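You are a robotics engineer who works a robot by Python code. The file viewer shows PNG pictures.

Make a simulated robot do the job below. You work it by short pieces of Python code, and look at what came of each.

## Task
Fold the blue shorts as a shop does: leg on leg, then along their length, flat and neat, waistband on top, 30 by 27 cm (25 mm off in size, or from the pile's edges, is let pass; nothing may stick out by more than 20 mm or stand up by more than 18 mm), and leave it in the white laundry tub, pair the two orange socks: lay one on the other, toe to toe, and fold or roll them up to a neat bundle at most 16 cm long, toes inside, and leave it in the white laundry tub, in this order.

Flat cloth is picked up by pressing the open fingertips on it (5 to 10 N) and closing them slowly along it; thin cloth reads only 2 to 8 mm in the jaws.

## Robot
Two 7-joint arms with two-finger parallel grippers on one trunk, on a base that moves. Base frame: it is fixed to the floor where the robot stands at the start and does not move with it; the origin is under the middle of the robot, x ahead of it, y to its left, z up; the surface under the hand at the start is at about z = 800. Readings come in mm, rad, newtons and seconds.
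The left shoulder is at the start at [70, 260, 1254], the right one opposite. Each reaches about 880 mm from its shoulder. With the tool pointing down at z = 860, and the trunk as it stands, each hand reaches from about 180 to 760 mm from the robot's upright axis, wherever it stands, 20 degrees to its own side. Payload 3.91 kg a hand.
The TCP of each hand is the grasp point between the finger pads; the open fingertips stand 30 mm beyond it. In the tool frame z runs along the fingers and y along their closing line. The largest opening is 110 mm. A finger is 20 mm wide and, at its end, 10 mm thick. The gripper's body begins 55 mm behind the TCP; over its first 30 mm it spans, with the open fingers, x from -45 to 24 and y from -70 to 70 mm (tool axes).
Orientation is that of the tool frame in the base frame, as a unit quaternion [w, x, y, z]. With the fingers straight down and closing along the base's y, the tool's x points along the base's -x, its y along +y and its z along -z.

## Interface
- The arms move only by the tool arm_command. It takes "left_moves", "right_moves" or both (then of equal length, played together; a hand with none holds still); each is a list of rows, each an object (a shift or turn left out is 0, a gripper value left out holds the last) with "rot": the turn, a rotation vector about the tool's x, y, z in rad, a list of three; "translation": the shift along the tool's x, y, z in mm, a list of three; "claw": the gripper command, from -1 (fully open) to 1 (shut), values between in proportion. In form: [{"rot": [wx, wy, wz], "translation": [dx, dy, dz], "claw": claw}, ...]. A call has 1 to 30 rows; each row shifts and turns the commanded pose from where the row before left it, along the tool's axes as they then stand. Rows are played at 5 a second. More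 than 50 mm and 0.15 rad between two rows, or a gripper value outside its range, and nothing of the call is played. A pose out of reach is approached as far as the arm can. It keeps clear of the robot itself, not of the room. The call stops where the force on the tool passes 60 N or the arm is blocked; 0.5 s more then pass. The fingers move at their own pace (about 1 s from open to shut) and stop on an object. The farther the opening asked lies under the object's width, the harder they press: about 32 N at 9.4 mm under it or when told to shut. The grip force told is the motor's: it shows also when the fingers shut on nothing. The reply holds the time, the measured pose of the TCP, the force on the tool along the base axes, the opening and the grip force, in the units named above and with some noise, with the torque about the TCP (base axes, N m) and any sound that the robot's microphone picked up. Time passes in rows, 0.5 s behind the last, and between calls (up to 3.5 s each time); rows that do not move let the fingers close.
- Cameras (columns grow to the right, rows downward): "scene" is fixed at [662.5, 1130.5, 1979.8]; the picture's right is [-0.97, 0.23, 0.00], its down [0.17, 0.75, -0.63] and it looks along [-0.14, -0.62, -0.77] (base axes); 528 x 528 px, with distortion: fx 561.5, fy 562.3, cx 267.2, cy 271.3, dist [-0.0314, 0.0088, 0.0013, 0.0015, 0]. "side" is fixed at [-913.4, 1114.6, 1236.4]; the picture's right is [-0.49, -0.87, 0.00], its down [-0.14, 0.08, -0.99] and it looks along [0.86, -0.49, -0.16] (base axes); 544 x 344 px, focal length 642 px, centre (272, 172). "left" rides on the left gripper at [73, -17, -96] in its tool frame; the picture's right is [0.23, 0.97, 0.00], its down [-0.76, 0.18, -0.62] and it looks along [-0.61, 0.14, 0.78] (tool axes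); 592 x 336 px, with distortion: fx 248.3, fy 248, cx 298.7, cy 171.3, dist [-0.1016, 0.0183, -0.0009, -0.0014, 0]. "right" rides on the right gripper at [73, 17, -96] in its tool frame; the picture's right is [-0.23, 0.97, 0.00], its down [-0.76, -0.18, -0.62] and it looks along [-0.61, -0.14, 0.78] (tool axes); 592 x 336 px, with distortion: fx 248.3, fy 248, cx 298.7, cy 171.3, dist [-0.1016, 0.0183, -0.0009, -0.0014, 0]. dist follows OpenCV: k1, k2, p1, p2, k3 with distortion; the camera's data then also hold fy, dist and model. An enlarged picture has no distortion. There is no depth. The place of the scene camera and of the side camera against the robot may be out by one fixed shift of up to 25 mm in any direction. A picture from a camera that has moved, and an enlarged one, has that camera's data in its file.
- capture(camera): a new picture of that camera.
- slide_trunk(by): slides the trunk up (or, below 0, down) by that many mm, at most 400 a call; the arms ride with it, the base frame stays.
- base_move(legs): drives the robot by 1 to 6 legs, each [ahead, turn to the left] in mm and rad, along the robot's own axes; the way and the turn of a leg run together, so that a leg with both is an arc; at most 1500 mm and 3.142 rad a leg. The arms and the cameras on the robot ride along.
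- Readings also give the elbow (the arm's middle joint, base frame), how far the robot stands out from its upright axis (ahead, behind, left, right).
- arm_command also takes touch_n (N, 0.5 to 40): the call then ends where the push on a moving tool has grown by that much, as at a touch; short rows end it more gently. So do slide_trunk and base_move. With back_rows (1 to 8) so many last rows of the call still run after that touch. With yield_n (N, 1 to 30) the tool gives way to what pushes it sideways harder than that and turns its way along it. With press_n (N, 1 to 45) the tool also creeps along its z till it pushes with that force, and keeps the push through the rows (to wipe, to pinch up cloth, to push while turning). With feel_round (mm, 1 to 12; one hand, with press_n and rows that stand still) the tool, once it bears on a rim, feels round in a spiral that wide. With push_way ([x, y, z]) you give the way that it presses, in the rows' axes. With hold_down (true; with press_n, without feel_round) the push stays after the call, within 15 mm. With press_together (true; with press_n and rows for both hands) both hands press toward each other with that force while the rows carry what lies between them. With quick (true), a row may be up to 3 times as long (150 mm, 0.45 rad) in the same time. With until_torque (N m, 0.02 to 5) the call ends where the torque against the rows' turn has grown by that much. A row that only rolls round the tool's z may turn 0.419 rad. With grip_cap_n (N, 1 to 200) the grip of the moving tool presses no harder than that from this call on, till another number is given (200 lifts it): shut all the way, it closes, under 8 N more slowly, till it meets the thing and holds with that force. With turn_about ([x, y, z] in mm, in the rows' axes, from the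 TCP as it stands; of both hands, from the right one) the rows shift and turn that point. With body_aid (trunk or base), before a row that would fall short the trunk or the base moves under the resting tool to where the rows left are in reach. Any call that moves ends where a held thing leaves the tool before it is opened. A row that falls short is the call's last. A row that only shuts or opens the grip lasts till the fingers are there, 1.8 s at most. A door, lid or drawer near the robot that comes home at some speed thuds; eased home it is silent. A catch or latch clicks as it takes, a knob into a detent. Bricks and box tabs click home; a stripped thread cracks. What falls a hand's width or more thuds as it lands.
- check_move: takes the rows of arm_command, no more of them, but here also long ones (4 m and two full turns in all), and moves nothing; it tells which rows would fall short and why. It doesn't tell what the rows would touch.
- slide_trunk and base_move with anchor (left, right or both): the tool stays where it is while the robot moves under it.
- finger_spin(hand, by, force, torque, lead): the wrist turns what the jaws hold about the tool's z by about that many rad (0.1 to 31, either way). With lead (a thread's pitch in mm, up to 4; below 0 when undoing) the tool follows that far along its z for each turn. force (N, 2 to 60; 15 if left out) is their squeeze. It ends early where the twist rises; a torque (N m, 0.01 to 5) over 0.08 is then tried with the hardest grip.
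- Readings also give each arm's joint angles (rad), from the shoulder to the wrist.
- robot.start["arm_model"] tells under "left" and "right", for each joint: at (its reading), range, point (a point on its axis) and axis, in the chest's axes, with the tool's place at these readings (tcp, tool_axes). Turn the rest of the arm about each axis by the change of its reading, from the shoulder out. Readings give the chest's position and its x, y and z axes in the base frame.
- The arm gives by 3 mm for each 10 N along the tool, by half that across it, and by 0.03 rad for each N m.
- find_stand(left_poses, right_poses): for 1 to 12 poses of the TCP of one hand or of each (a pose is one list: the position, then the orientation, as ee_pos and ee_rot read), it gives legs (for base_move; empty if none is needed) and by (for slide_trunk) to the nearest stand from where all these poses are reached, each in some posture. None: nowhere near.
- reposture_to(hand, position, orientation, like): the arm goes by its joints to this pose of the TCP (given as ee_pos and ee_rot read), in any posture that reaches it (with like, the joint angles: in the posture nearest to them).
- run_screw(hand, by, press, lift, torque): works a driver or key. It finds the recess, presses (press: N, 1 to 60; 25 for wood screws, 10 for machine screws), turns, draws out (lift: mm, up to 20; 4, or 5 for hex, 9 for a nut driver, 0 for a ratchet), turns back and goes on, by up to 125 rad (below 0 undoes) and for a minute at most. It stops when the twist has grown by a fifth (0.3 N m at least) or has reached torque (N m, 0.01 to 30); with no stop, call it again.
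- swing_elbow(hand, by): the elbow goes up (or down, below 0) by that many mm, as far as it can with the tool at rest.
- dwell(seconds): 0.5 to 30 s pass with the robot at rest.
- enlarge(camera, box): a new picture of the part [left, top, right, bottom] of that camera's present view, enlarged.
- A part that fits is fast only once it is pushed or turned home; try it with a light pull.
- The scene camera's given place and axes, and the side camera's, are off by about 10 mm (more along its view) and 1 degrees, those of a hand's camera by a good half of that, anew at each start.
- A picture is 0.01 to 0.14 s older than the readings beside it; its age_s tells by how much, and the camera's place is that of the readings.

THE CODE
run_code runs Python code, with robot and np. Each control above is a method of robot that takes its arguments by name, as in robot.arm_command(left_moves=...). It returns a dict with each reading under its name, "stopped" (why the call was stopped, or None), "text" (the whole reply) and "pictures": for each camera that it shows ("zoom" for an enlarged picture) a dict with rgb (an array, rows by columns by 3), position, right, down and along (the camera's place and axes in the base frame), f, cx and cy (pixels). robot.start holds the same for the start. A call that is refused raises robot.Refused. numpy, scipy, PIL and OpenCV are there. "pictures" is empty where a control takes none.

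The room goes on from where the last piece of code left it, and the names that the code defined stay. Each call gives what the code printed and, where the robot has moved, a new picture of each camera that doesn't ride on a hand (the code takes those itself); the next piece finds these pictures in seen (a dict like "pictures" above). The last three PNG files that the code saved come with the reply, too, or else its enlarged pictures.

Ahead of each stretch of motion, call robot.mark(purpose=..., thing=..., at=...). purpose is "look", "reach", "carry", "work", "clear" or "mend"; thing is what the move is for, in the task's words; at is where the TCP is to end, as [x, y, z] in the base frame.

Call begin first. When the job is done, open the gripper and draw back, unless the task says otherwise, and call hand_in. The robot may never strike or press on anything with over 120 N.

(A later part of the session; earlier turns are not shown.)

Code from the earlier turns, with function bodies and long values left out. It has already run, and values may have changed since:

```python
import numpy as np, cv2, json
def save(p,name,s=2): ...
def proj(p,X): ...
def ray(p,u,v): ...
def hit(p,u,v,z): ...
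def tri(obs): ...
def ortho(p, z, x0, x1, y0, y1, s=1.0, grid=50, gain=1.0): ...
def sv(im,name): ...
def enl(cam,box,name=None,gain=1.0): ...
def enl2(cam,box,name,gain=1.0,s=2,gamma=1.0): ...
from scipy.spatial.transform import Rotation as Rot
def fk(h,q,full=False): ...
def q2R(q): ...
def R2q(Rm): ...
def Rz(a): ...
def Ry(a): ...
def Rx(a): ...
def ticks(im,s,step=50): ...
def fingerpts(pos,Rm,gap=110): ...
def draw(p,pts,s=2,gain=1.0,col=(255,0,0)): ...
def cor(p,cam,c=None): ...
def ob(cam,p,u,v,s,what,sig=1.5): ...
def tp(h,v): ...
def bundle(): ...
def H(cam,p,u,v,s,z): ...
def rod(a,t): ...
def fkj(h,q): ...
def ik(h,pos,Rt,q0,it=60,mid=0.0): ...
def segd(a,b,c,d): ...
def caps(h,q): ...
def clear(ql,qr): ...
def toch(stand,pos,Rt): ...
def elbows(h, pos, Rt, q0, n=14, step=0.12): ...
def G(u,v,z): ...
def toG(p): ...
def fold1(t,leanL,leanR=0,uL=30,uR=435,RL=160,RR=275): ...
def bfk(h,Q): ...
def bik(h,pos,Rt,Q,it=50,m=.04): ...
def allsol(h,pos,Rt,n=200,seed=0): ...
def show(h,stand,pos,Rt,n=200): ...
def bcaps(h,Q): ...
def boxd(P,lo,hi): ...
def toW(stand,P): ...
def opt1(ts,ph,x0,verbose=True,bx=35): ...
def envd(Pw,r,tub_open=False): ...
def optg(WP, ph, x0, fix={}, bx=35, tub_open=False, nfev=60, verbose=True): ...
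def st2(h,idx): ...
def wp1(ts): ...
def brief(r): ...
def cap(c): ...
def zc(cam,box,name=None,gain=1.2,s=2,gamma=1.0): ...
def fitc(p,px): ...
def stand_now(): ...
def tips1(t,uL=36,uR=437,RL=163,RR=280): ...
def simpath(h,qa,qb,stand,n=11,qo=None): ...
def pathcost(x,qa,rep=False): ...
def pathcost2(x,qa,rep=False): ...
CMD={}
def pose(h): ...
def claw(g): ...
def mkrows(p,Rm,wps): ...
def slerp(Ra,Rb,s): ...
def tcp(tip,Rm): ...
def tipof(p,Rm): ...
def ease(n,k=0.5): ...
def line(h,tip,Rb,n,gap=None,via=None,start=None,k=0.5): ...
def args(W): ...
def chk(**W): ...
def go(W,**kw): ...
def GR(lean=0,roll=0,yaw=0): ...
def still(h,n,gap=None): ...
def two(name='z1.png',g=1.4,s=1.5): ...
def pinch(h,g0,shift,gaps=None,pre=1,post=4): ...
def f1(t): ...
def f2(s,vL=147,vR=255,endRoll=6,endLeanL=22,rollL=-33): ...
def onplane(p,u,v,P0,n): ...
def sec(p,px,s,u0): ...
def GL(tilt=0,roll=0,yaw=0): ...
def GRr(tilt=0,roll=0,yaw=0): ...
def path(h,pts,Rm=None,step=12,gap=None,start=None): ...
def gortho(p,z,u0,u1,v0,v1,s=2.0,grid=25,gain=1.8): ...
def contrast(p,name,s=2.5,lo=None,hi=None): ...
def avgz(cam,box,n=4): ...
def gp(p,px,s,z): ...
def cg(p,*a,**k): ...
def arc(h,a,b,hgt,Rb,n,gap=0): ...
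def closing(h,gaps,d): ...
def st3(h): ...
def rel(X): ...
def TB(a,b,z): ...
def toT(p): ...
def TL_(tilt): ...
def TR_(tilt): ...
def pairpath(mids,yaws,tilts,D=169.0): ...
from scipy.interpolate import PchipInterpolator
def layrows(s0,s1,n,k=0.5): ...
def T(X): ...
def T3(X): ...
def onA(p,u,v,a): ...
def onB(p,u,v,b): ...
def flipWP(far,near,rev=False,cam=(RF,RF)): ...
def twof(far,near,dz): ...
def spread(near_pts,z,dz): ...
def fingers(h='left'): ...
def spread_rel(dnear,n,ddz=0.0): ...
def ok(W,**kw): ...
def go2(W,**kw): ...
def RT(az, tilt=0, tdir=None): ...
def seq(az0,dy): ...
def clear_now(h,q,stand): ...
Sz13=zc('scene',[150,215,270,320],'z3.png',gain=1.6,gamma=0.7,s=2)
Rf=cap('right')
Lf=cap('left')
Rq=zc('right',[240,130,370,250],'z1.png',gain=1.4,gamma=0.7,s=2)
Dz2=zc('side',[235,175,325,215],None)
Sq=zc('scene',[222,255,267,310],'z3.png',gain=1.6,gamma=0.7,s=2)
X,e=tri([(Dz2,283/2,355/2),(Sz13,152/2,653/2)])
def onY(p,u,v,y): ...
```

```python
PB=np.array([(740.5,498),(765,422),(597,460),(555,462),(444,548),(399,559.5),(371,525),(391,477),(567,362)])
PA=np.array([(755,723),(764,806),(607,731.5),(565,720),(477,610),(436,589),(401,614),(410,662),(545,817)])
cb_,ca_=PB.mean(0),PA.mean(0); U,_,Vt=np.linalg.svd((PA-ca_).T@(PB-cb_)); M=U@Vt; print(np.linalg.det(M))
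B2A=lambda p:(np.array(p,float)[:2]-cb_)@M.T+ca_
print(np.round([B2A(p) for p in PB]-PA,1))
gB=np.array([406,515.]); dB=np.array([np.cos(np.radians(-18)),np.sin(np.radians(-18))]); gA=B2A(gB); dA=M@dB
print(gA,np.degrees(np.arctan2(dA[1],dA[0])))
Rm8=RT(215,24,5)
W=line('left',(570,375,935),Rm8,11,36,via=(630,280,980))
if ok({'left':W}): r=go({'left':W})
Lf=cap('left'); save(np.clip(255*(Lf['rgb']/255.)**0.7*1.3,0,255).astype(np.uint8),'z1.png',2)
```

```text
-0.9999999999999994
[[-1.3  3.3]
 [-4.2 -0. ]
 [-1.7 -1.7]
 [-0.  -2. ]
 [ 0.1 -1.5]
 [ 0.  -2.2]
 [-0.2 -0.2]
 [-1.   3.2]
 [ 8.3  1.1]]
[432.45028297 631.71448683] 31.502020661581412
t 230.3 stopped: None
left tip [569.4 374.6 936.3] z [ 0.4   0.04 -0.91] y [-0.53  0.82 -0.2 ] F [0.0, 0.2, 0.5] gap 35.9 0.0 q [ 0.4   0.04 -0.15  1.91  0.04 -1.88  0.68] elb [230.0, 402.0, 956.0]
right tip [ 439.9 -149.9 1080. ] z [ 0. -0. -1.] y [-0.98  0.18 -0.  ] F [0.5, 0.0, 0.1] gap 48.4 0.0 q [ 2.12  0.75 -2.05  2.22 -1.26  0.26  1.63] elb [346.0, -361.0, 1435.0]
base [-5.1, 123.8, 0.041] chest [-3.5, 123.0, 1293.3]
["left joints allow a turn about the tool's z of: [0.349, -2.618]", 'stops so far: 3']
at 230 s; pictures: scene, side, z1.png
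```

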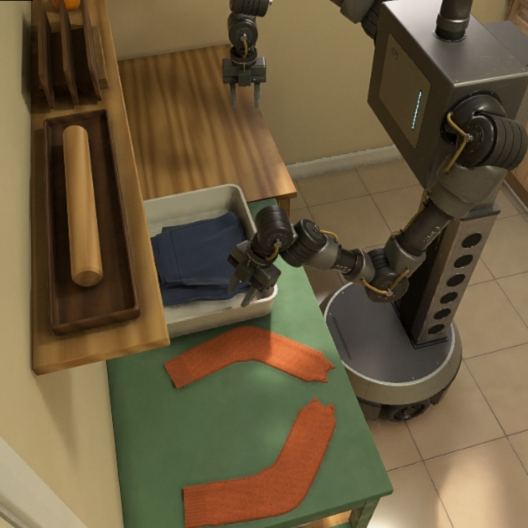

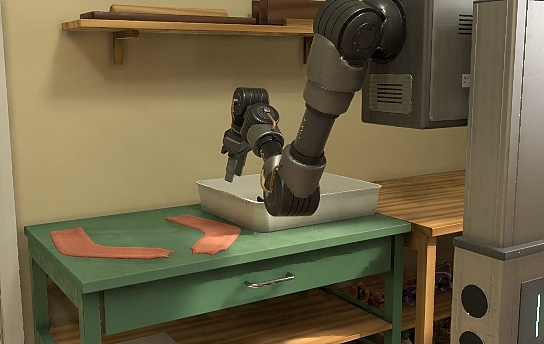

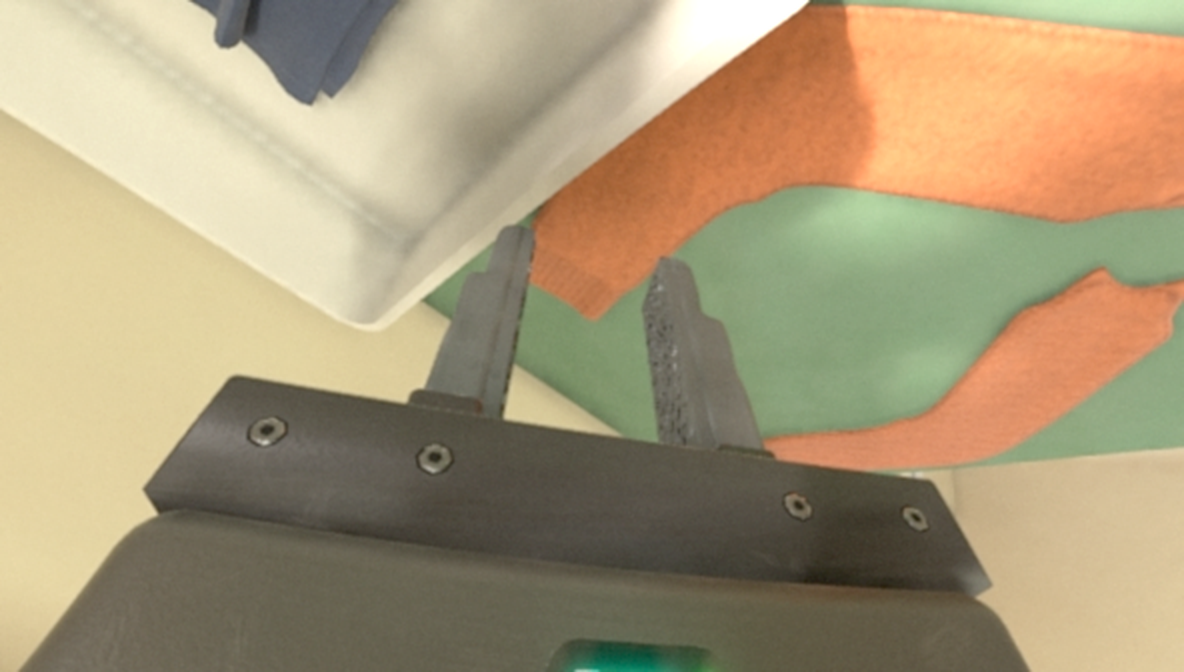

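```python
r=brief(robot.slide_trunk(by=115,anchor='left')); CMD.clear()
Rp=RT(252); aA=31.5; uA=np.array([np.cos(np.radians(aA)),np.sin(np.radians(aA)),0]); gA3=np.r_[gA,0]
def RL(tilt): return RT(aA+90,tilt,aA)
keys=[((470,470,900),RT(240,10,0)),((406,515,835),Rp),((406,515,803),Rp),((440,510,920),RT(250,12,-18)),((520,520,1060),RT(235,30,-10)),((580,590,1185),RT(185,42,10)),((660,720,1200),RT(140,55,28)),(gA3+uA*375+[0,0,1180],RL(62)),(gA3+uA*200+[0,0,1010],RL(42)),(gA3+[0,0,815],RL(20))]
W=[(tcp(t,Rm),Rm,None) for t,Rm in keys]
print(robot.check_move(**args({'left':W}))['text'])
```

```text
t 232.5 stopped: None
left tip [569.6 374.6 936.3] z [ 0.4   0.04 -0.91] y [-0.53  0.82 -0.2 ] F [-0.2, 0.2, 0.4] gap 35.9 0.0 q [ 0.27  0.04 -0.15  1.7  -0.04 -1.55  0.75] elb [184.0, 404.0, 1051.0]
right tip [ 439.5 -149.7 1194.5] z [ 0. -0. -1.] y [-0.98  0.18 -0.  ] F [0.2, -0.1, -0.4] gap 48.4 0.2 q [ 2.12  0.75 -2.05  2.22 -1.26  0.26  1.63] elb [346.0, -361.0, 1550.0]
base [-5.1, 123.8, 0.041] chest [-3.6, 123.1, 1408.0]
left hand would fall short: row 5, 6, 7, 8, 9, 10 (row 5: the arm would meet the robot's body; short by 7.0 mm and 0.017 rad; another posture of the arm reaches the last pose; with body_aid the robot looks for a place from which the rows are in reach)
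at 233 s; pictures: scene, side
```

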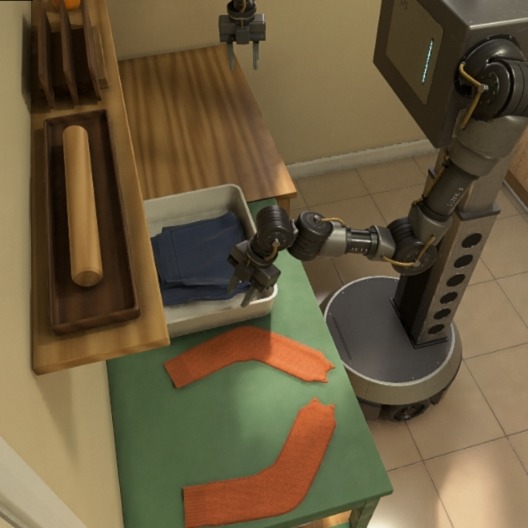

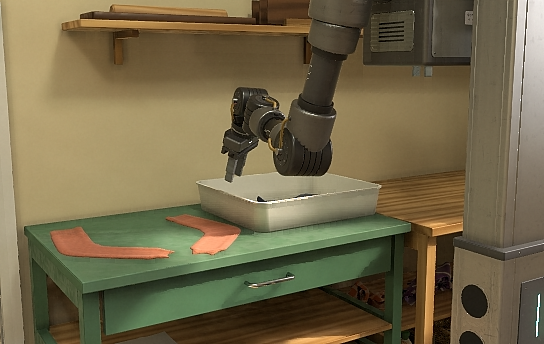

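```python
keys=[((470,470,900),RT(240,10,0)),((406,515,835),Rp),((406,515,803),Rp),((455,510,900),RT(250,20,-10)),((545,520,1040),RT(235,45,0)),((615,590,1175),RT(190,58,15)),((680,720,1195),RT(140,62,28)),(gA3+uA*375+[0,0,1180],RL(62)),(gA3+uA*200+[0,0,1010],RL(42)),(gA3+[0,0,815],RL(20))]
W=[(tcp(t,Rm),Rm,None) for t,Rm in keys]
print(robot.check_move(**args({'left':W}))['text'])
keys+=[((430,632,870),RL(15)),((539,742,850),RL(0)),((539,742,803),RL(0)),((560,720,900),RL(15)),((620,600,1080),RT(150,40,10)),((735,190,1080),RT(180,42,0)),((735,300,935),RT(180,25,0)),((735,190,880),RT(180,25,0))]
W=[(tcp(t,Rm),Rm,None) for t,Rm in keys]
print(robot.check_move(**args({'left':W}))['text'])
```

```text
every row is in reach
left hand would fall short: row 13, 18 (row 13: the arm is stretched; short by 39.0 mm and 0.0 rad; the last pose is in reach with the trunk moved by -50.0 mm; with body_aid the robot looks for a place from which the rows are in reach)
at 233 s; pictures: scene, side
```

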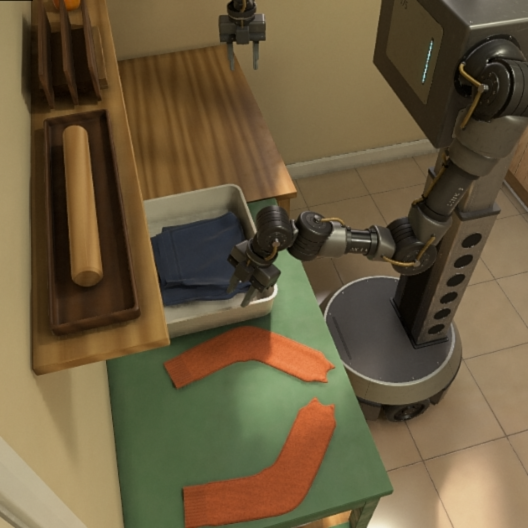

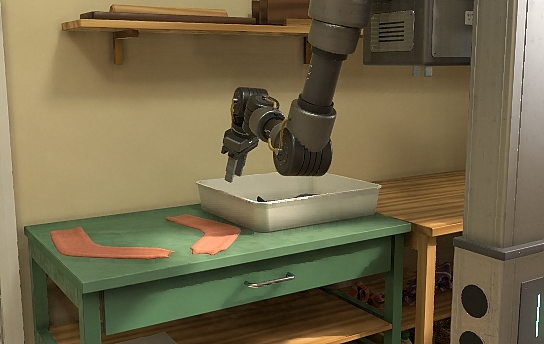

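```python
robot.mark(purpose="reach",thing="orange sock next to the tub, by its toe",at=[406,515,833])
W=line('left',(407,515,818),Rp,12,38,via=(425,500,935))
r=go2({'left':W})
La=zc('left',[130,20,470,210],'z1.png',gain=1.2,gamma=0.9,s=2)
save(ortho(La,805,350,480,460,600,6,10,1.2),'z2.png',1)
print(fingers())
```

```text
t 235.4 stopped: None
left tip [405.8 513.7 817.9] z [ 0.01 -0.   -1.  ] y [-0.95  0.31 -0.01] F [-0.1, -0.1, 0.5] gap 39.0 0.1 q [ 0.07  0.04  0.25  1.6   0.22 -1.68  0.75] elb [113.0, 410.0, 1034.0]
right tip [ 439.6 -149.7 1194.9] z [ 0. -0. -1.] y [-0.98  0.18 -0.  ] F [0.0, -0.6, -0.3] gap 48.4 0.2 q [ 2.12  0.75 -2.05  2.22 -1.26  0.25  1.63] elb [346.0, -361.0, 1550.0]
base [-5.1, 123.8, 0.041] chest [-3.6, 122.9, 1408.8]
["left joints allow a turn about the tool's z of: [4.887, -3.142]", 'stops so far: 3']
(array([382.43020919, 521.1868218 , 817.75293285]), array([429.07885417, 506.19293305, 818.04826739]))
at 235 s; pictures: scene, side, z1.png, z2.png
```

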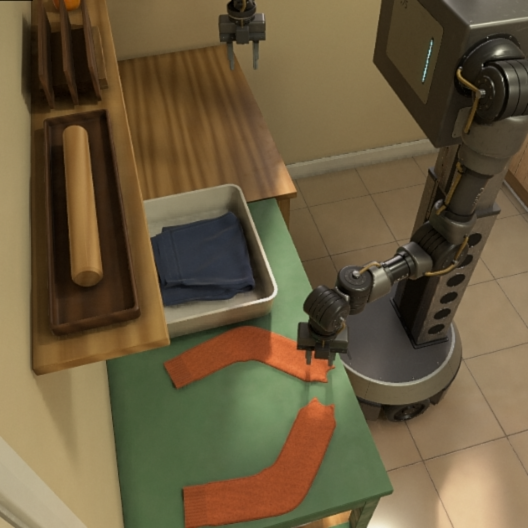

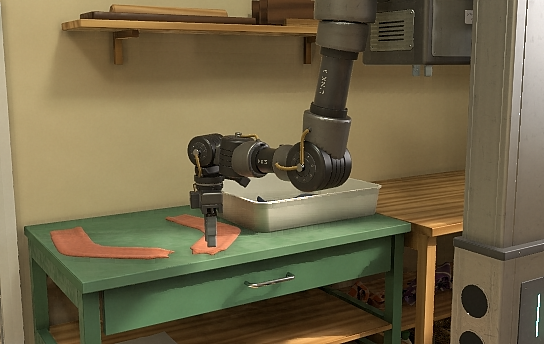

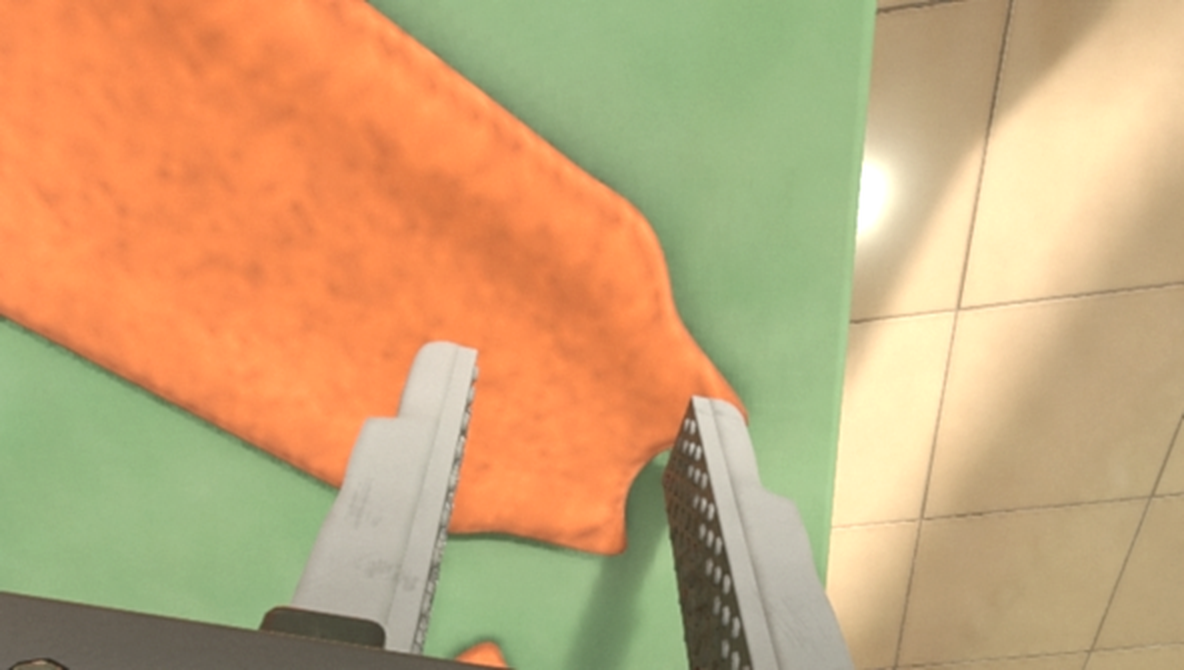

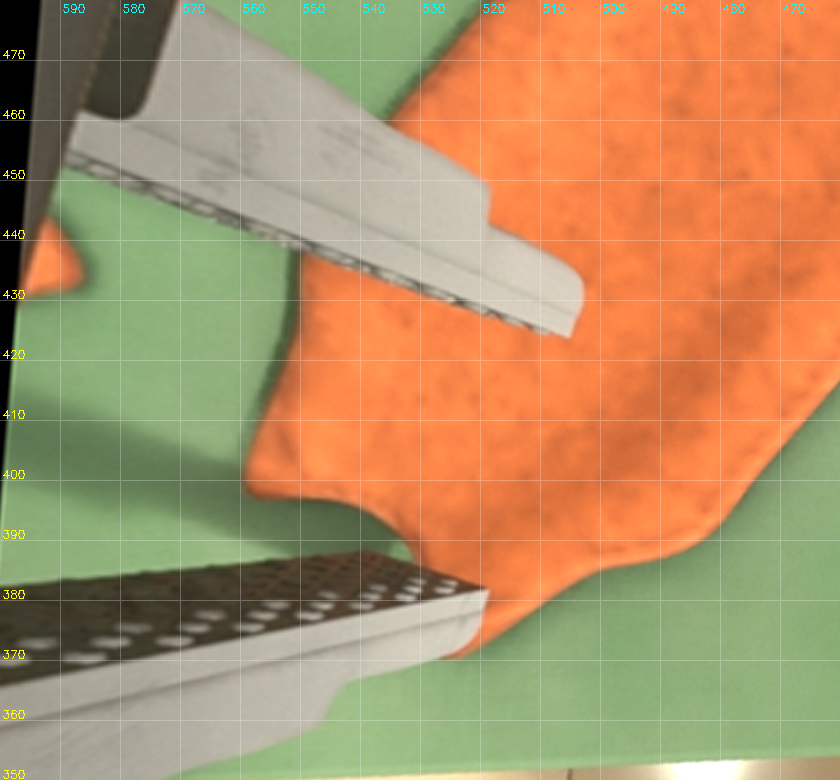

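```python
CMD.clear()
r=go({'left':line('left',(410,513,808),Rp,2,39)})
W=still('left',4,39)+closing('left',[34,29,24,20,16,12,8,4,0,0],(0.03,0.09,0))
r=go({'left':W},press_n=8)
La=zc('left',[130,20,470,210],'z1.png',gain=1.2,gamma=0.9,s=2)
DK=zc('side',[160,205,250,265],'z3.png',gain=1.2)
```

```text
t 236.3 stopped: None
left tip [410.5 514.  808.2] z [-0. -0. -1.] y [-0.95  0.31  0.  ] F [-0.3, -0.2, 0.3] gap 39.0 0.1 q [ 0.09  0.04  0.24  1.55  0.22 -1.65  0.75] elb [119.0, 411.0, 1035.0]
right tip [ 439.7 -149.7 1194.9] z [ 0. -0. -1.] y [-0.98  0.18 -0.  ] F [0.1, -0.2, -0.2] gap 48.4 0.1 q [ 2.12  0.75 -2.05  2.22 -1.26  0.25  1.63] elb [346.0, -361.0, 1550.0]
base [-5.1, 123.8, 0.041] chest [-3.5, 123.0, 1408.8]
["left joints allow a turn about the tool's z of: [5.061, -3.142]", 'stops so far: 3']
t 245.7 stopped: None
left tip [411.9 513.6 802.6] z [ 0.    0.01 -1.  ] y [-0.95  0.31  0.  ] F [2.1, -1.3, 6.8] gap 4.7 4.5 q [ 0.09  0.04  0.24  1.53  0.22 -1.63  0.75] elb [120.0, 411.0, 1035.0]
right tip [ 439.3 -150.4 1194.9] z [ 0. -0. -1.] y [-0.98  0.18 -0.  ] F [-0.1, -0.4, 0.2] gap 48.4 0.0 q [ 2.12  0.75 -2.05  2.22 -1.26  0.25  1.63] elb [346.0, -361.0, 1550.0]
base [-5.1, 123.8, 0.041] chest [-3.9, 122.1, 1408.8]
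["left joints allow a turn about the tool's z of: [5.061, -3.316]", 'stops so far: 3']
at 246 s; pictures: scene, side, z1.png, z3.png
```

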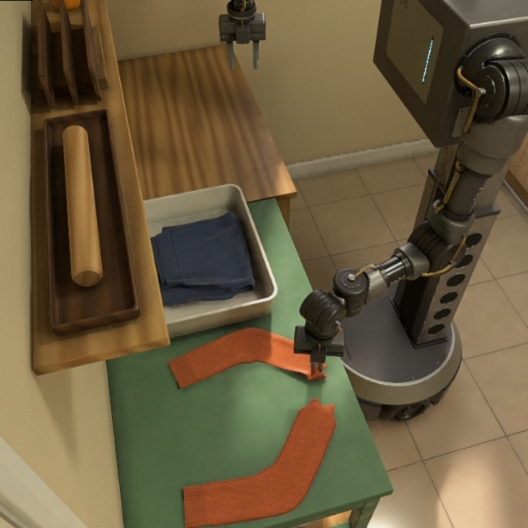

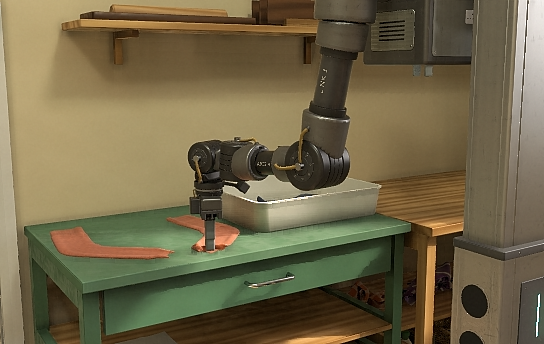

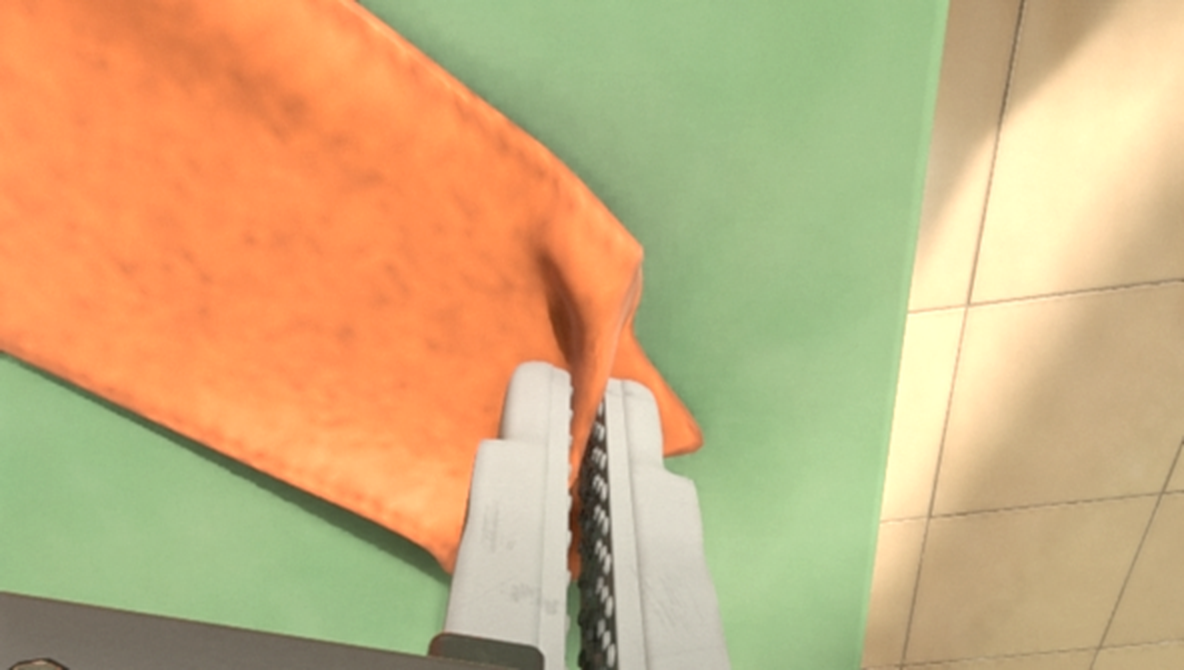

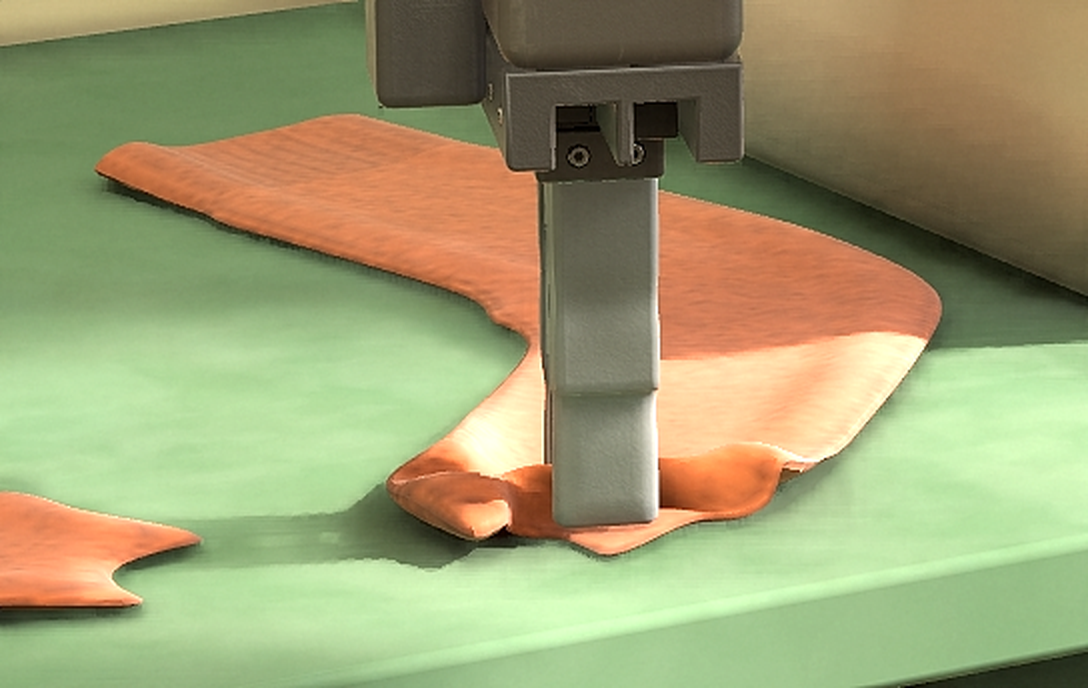

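```python
from scipy.spatial.transform import RotationSpline
def spline(h,keys,n,gap=None,k=0.5,start=None,wrot=120.0):
    p_,R_=start if start is not None else CMD.get(h,pose(h))
    P=np.array([tipof(p_,R_)]+[np.array(t,float) for t,_ in keys]); Rs=[R_]+[Rm for _,Rm in keys]
    d=[np.hypot(np.linalg.norm(P[i+1]-P[i]),wrot*np.linalg.norm(Rot.from_matrix(Rs[i].T@Rs[i+1]).as_rotvec())) for i in range(len(keys))]
    s=np.r_[0,np.cumsum(d)]; fP=PchipInterpolator(s,P); fR=RotationSpline(s,Rot.from_matrix(np.array(Rs)))
    ss=s[-1]*np.array(ease(n,k)); Rm=fR(ss).as_matrix(); Pp=fP(ss)
    return [(tcp(Pp[i],Rm[i]),Rm[i],gap) for i in range(n)]
CMD.clear()
robot.mark(purpose="carry",thing="orange sock, turned over onto the other",at=[float(v) for v in tcp(gA3+[0,0,815],RL(20))])
keys=[((416,513,835),RT(252,3,-10)),((455,510,905),RT(250,20,-10)),((545,520,1045),RT(235,45,0)),((600,570,1175),RT(200,56,12)),((650,690,1195),RT(150,61,26)),(gA3+uA*330+[0,0,1190],RL(62))]
W=spline('left',keys,30,0,0.4,wrot=250)
chk(left=W)
```

```text
left_moves 30 max step 30.6 0.154
every row is in reach
at 246 s; pictures: scene, side
```

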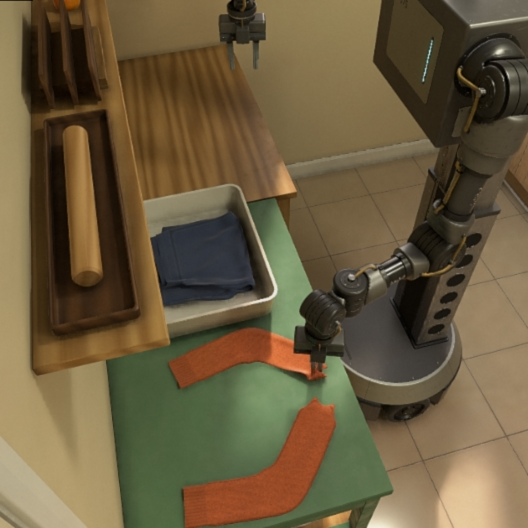

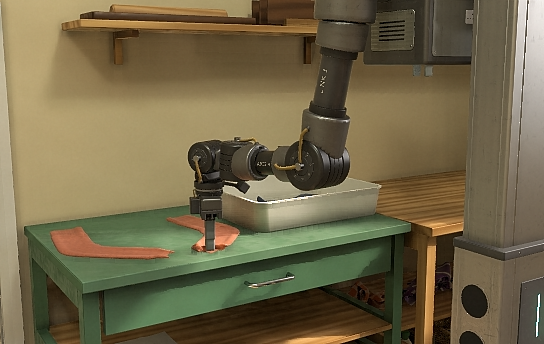

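```python
W=spline('left',keys[:3]+[((595,565,1182),RT(205,56,12))],20,0,0.4,wrot=200)
chk(left=W)
r=go2({'left':W})
DK=zc('side',[60,40,330,270],'z3.png',gain=1.2)
SK=zc('scene',[130,200,400,470],'z2.png',gain=1.2)
```

```text
left_moves 20 max step 25.7 0.096
every row is in reach
t 251.1 stopped: None
left tip [ 596.1  567.  1177.5] z [ 0.81  0.17 -0.56] y [-0.32  0.93 -0.19] F [-0.3, 0.2, 0.2] gap 3.1 32.4 q [ 0.48  0.05  0.2   2.07  0.85 -1.57 -0.68] elb [255.0, 418.0, 1087.0]
right tip [ 439.9 -149.6 1195.1] z [ 0. -0. -1.] y [-0.98  0.18 -0.  ] F [-0.1, 0.2, 0.0] gap 48.4 0.1 q [ 2.12  0.75 -2.05  2.22 -1.26  0.26  1.63] elb [346.0, -361.0, 1550.0]
base [-5.1, 123.8, 0.041] chest [-3.3, 123.0, 1408.5]
left OFF by 5.1
["left joints allow a turn about the tool's z of: [3.316, -3.84]", 'stops so far: 3']
at 253 s; pictures: scene, side, z3.png, z2.png
```

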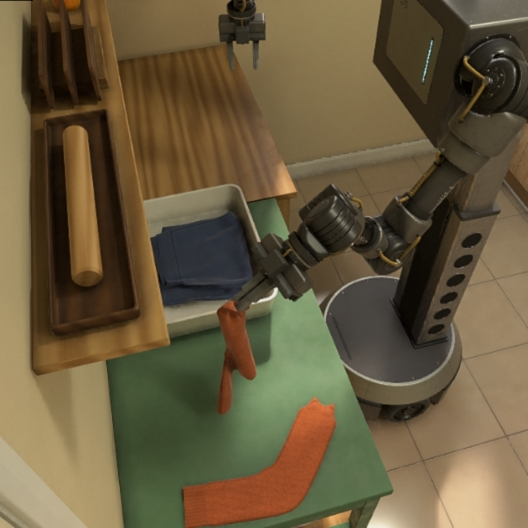

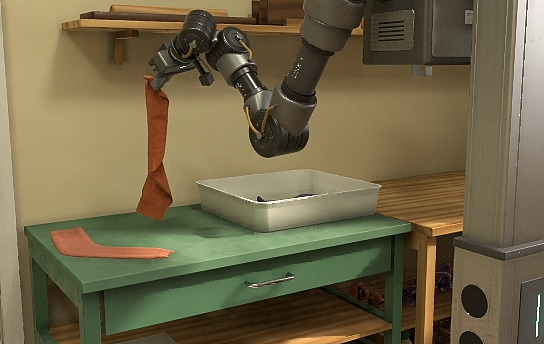

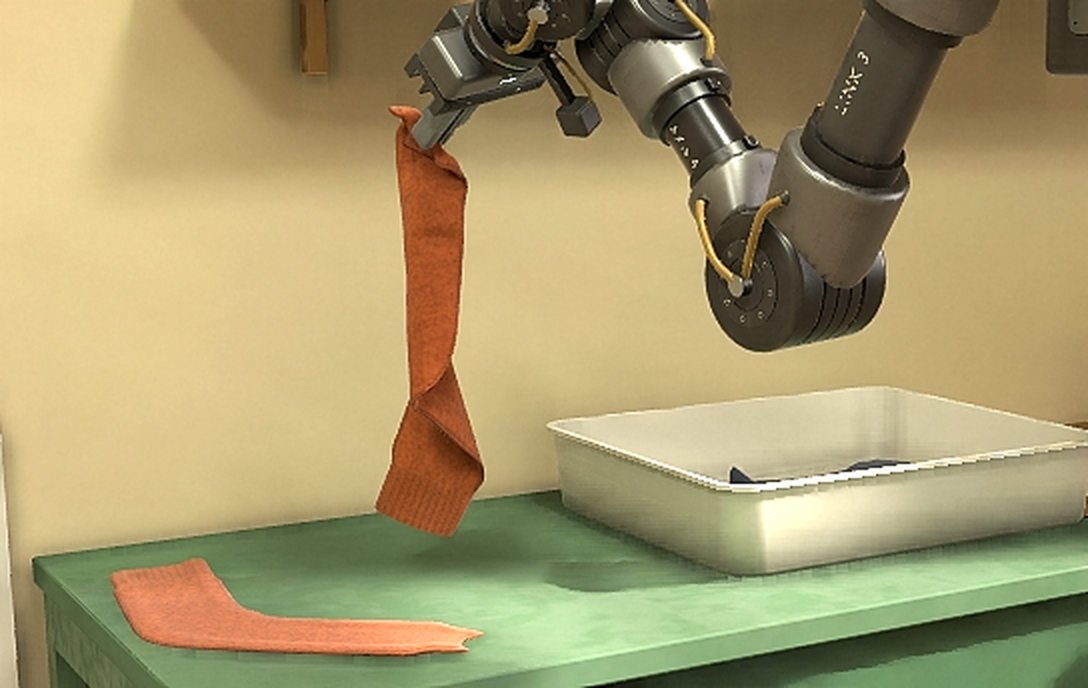

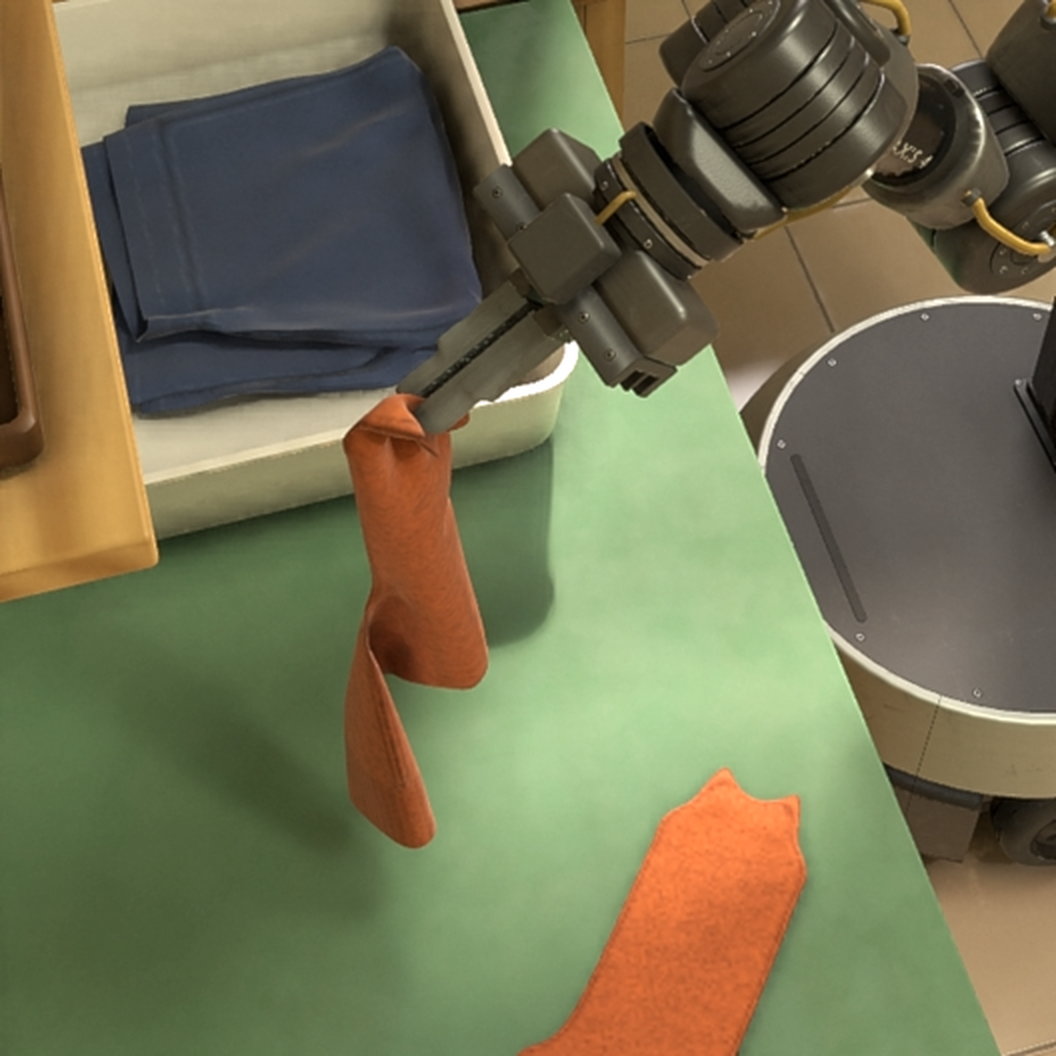

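```python
X,e=tri([(DK,447/2,537/2),(SK,425/2,845/2)]); print(np.round(X),e)
X,e=tri([(DK,376/2,508/2),(SK,352/2,800/2)]); print(np.round(X),e)
CMD.clear()
W=spline('left',[((645,680,1190),RT(158,61,24)),(gA3+uA*325+[0,0,1185],RL(62))],16,0,0.6,wrot=200)
chk(left=W)
r=go2({'left':W})
DK=zc('side',[10,40,280,270],'z3.png',gain=1.2)
SK=zc('scene',[110,290,348,528],'z2.png',gain=1.2)
Lf=cap('left'); save(Lf['rgb'],'z1.png',2)
```

```text
[610. 579. 828.] [np.float64(27.1), np.float64(27.1)]
[653. 595. 862.] [np.float64(5.6), np.float64(5.6)]
left_moves 16 max step 21.3 0.139
every row is in reach
t 259.4 stopped: None
left tip [ 708.   802.3 1183.4] z [ 0.75  0.46 -0.48] y [0.4  0.25 0.88] F [-0.1, 0.3, 0.1] gap 2.7 32.1 q [ 0.75  0.33  0.46  1.27  0.02 -1.   -1.68] elb [312.0, 531.0, 1168.0]
right tip [ 439.8 -149.2 1195.3] z [ 0. -0. -1.] y [-0.98  0.18 -0.  ] F [0.1, -0.4, 0.0] gap 48.4 0.1 q [ 2.12  0.75 -2.05  2.22 -1.26  0.26  1.63] elb [346.0, -361.0, 1550.0]
base [-5.1, 123.8, 0.041] chest [-3.4, 123.4, 1408.7]
["left joints allow a turn about the tool's z of: [3.84, -6.283]", 'stops so far: 3']
at 262 s; pictures: scene, side, z3.png, z2.png, z1.png
```

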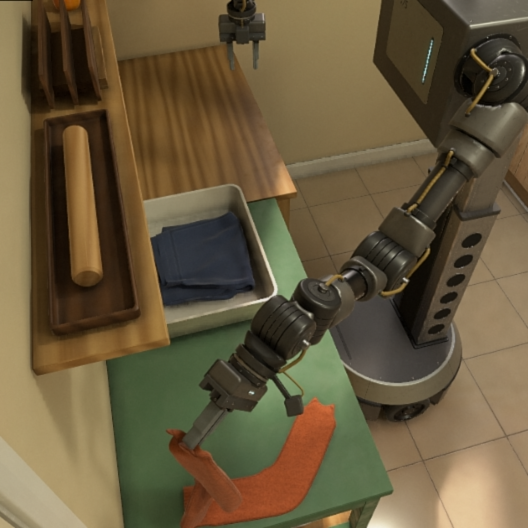

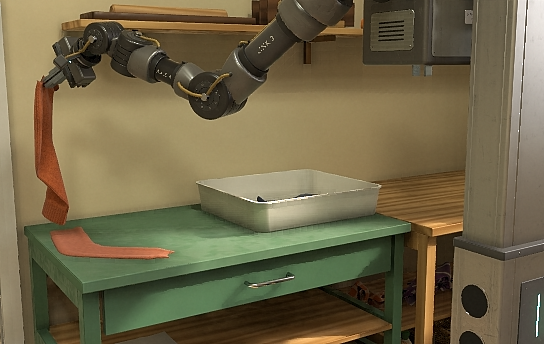

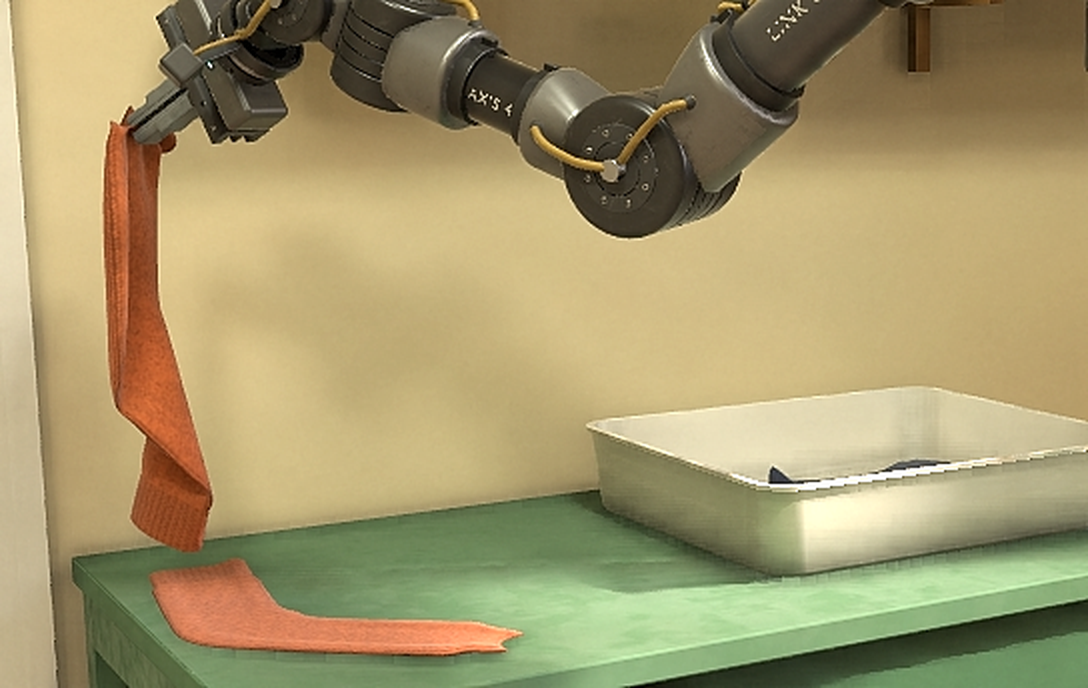

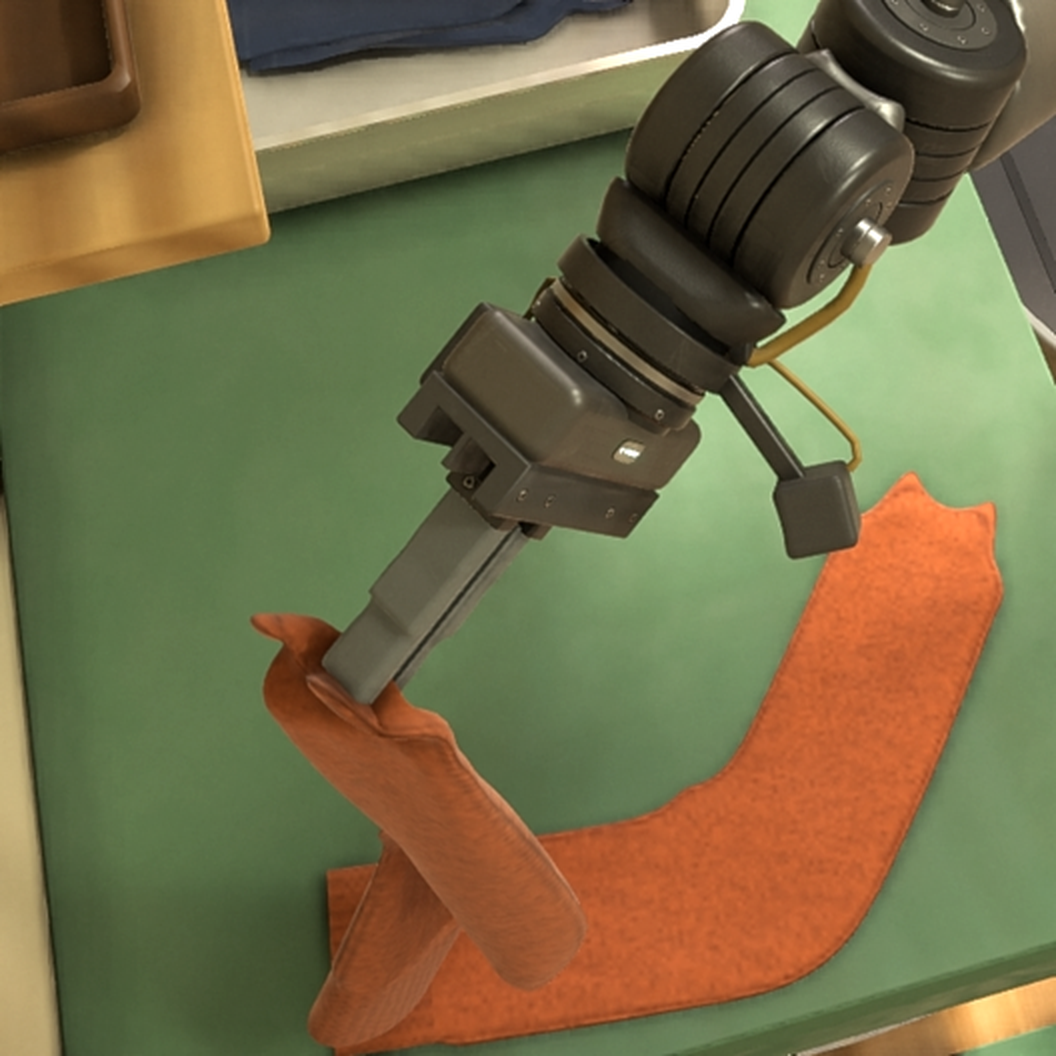

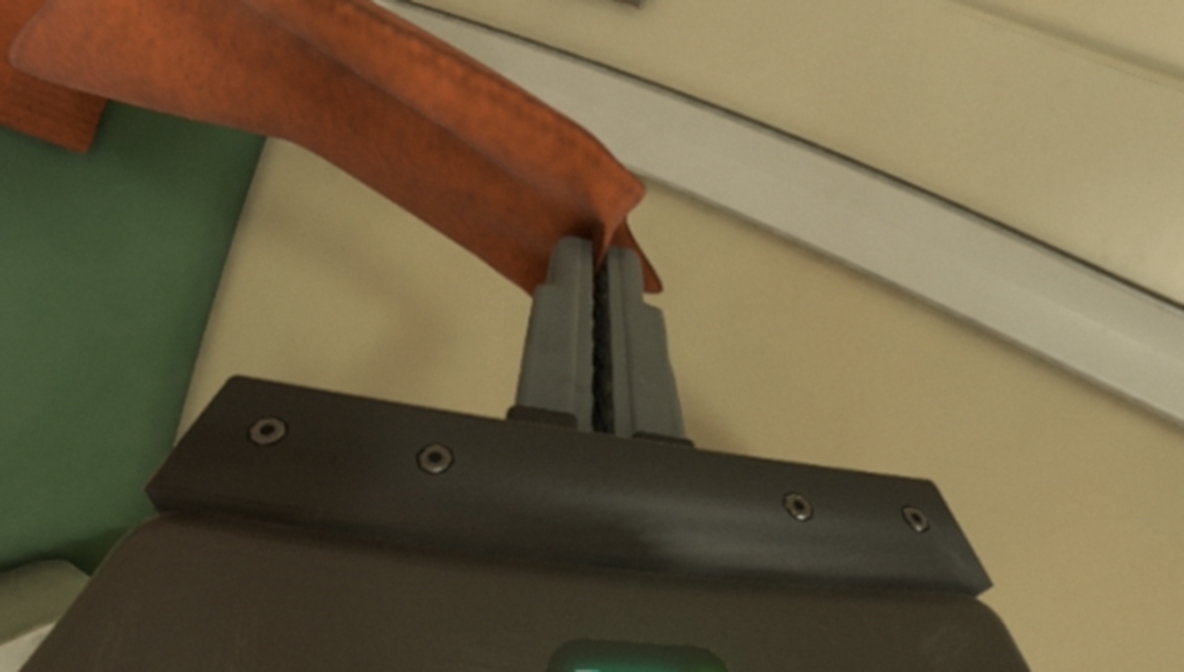

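```python
DK=zc('side',[0,130,150,225],'z3.png',gain=1.6,gamma=0.8)
SK=zc('scene',[155,425,258,528],'z2.png',gain=1.5,gamma=0.8)
Lq=zc('left',[0,0,200,113],'z1.png',gain=1.8,gamma=0.8)
```

```text
at 262 s; pictures: z3.png, z2.png, z1.png
```

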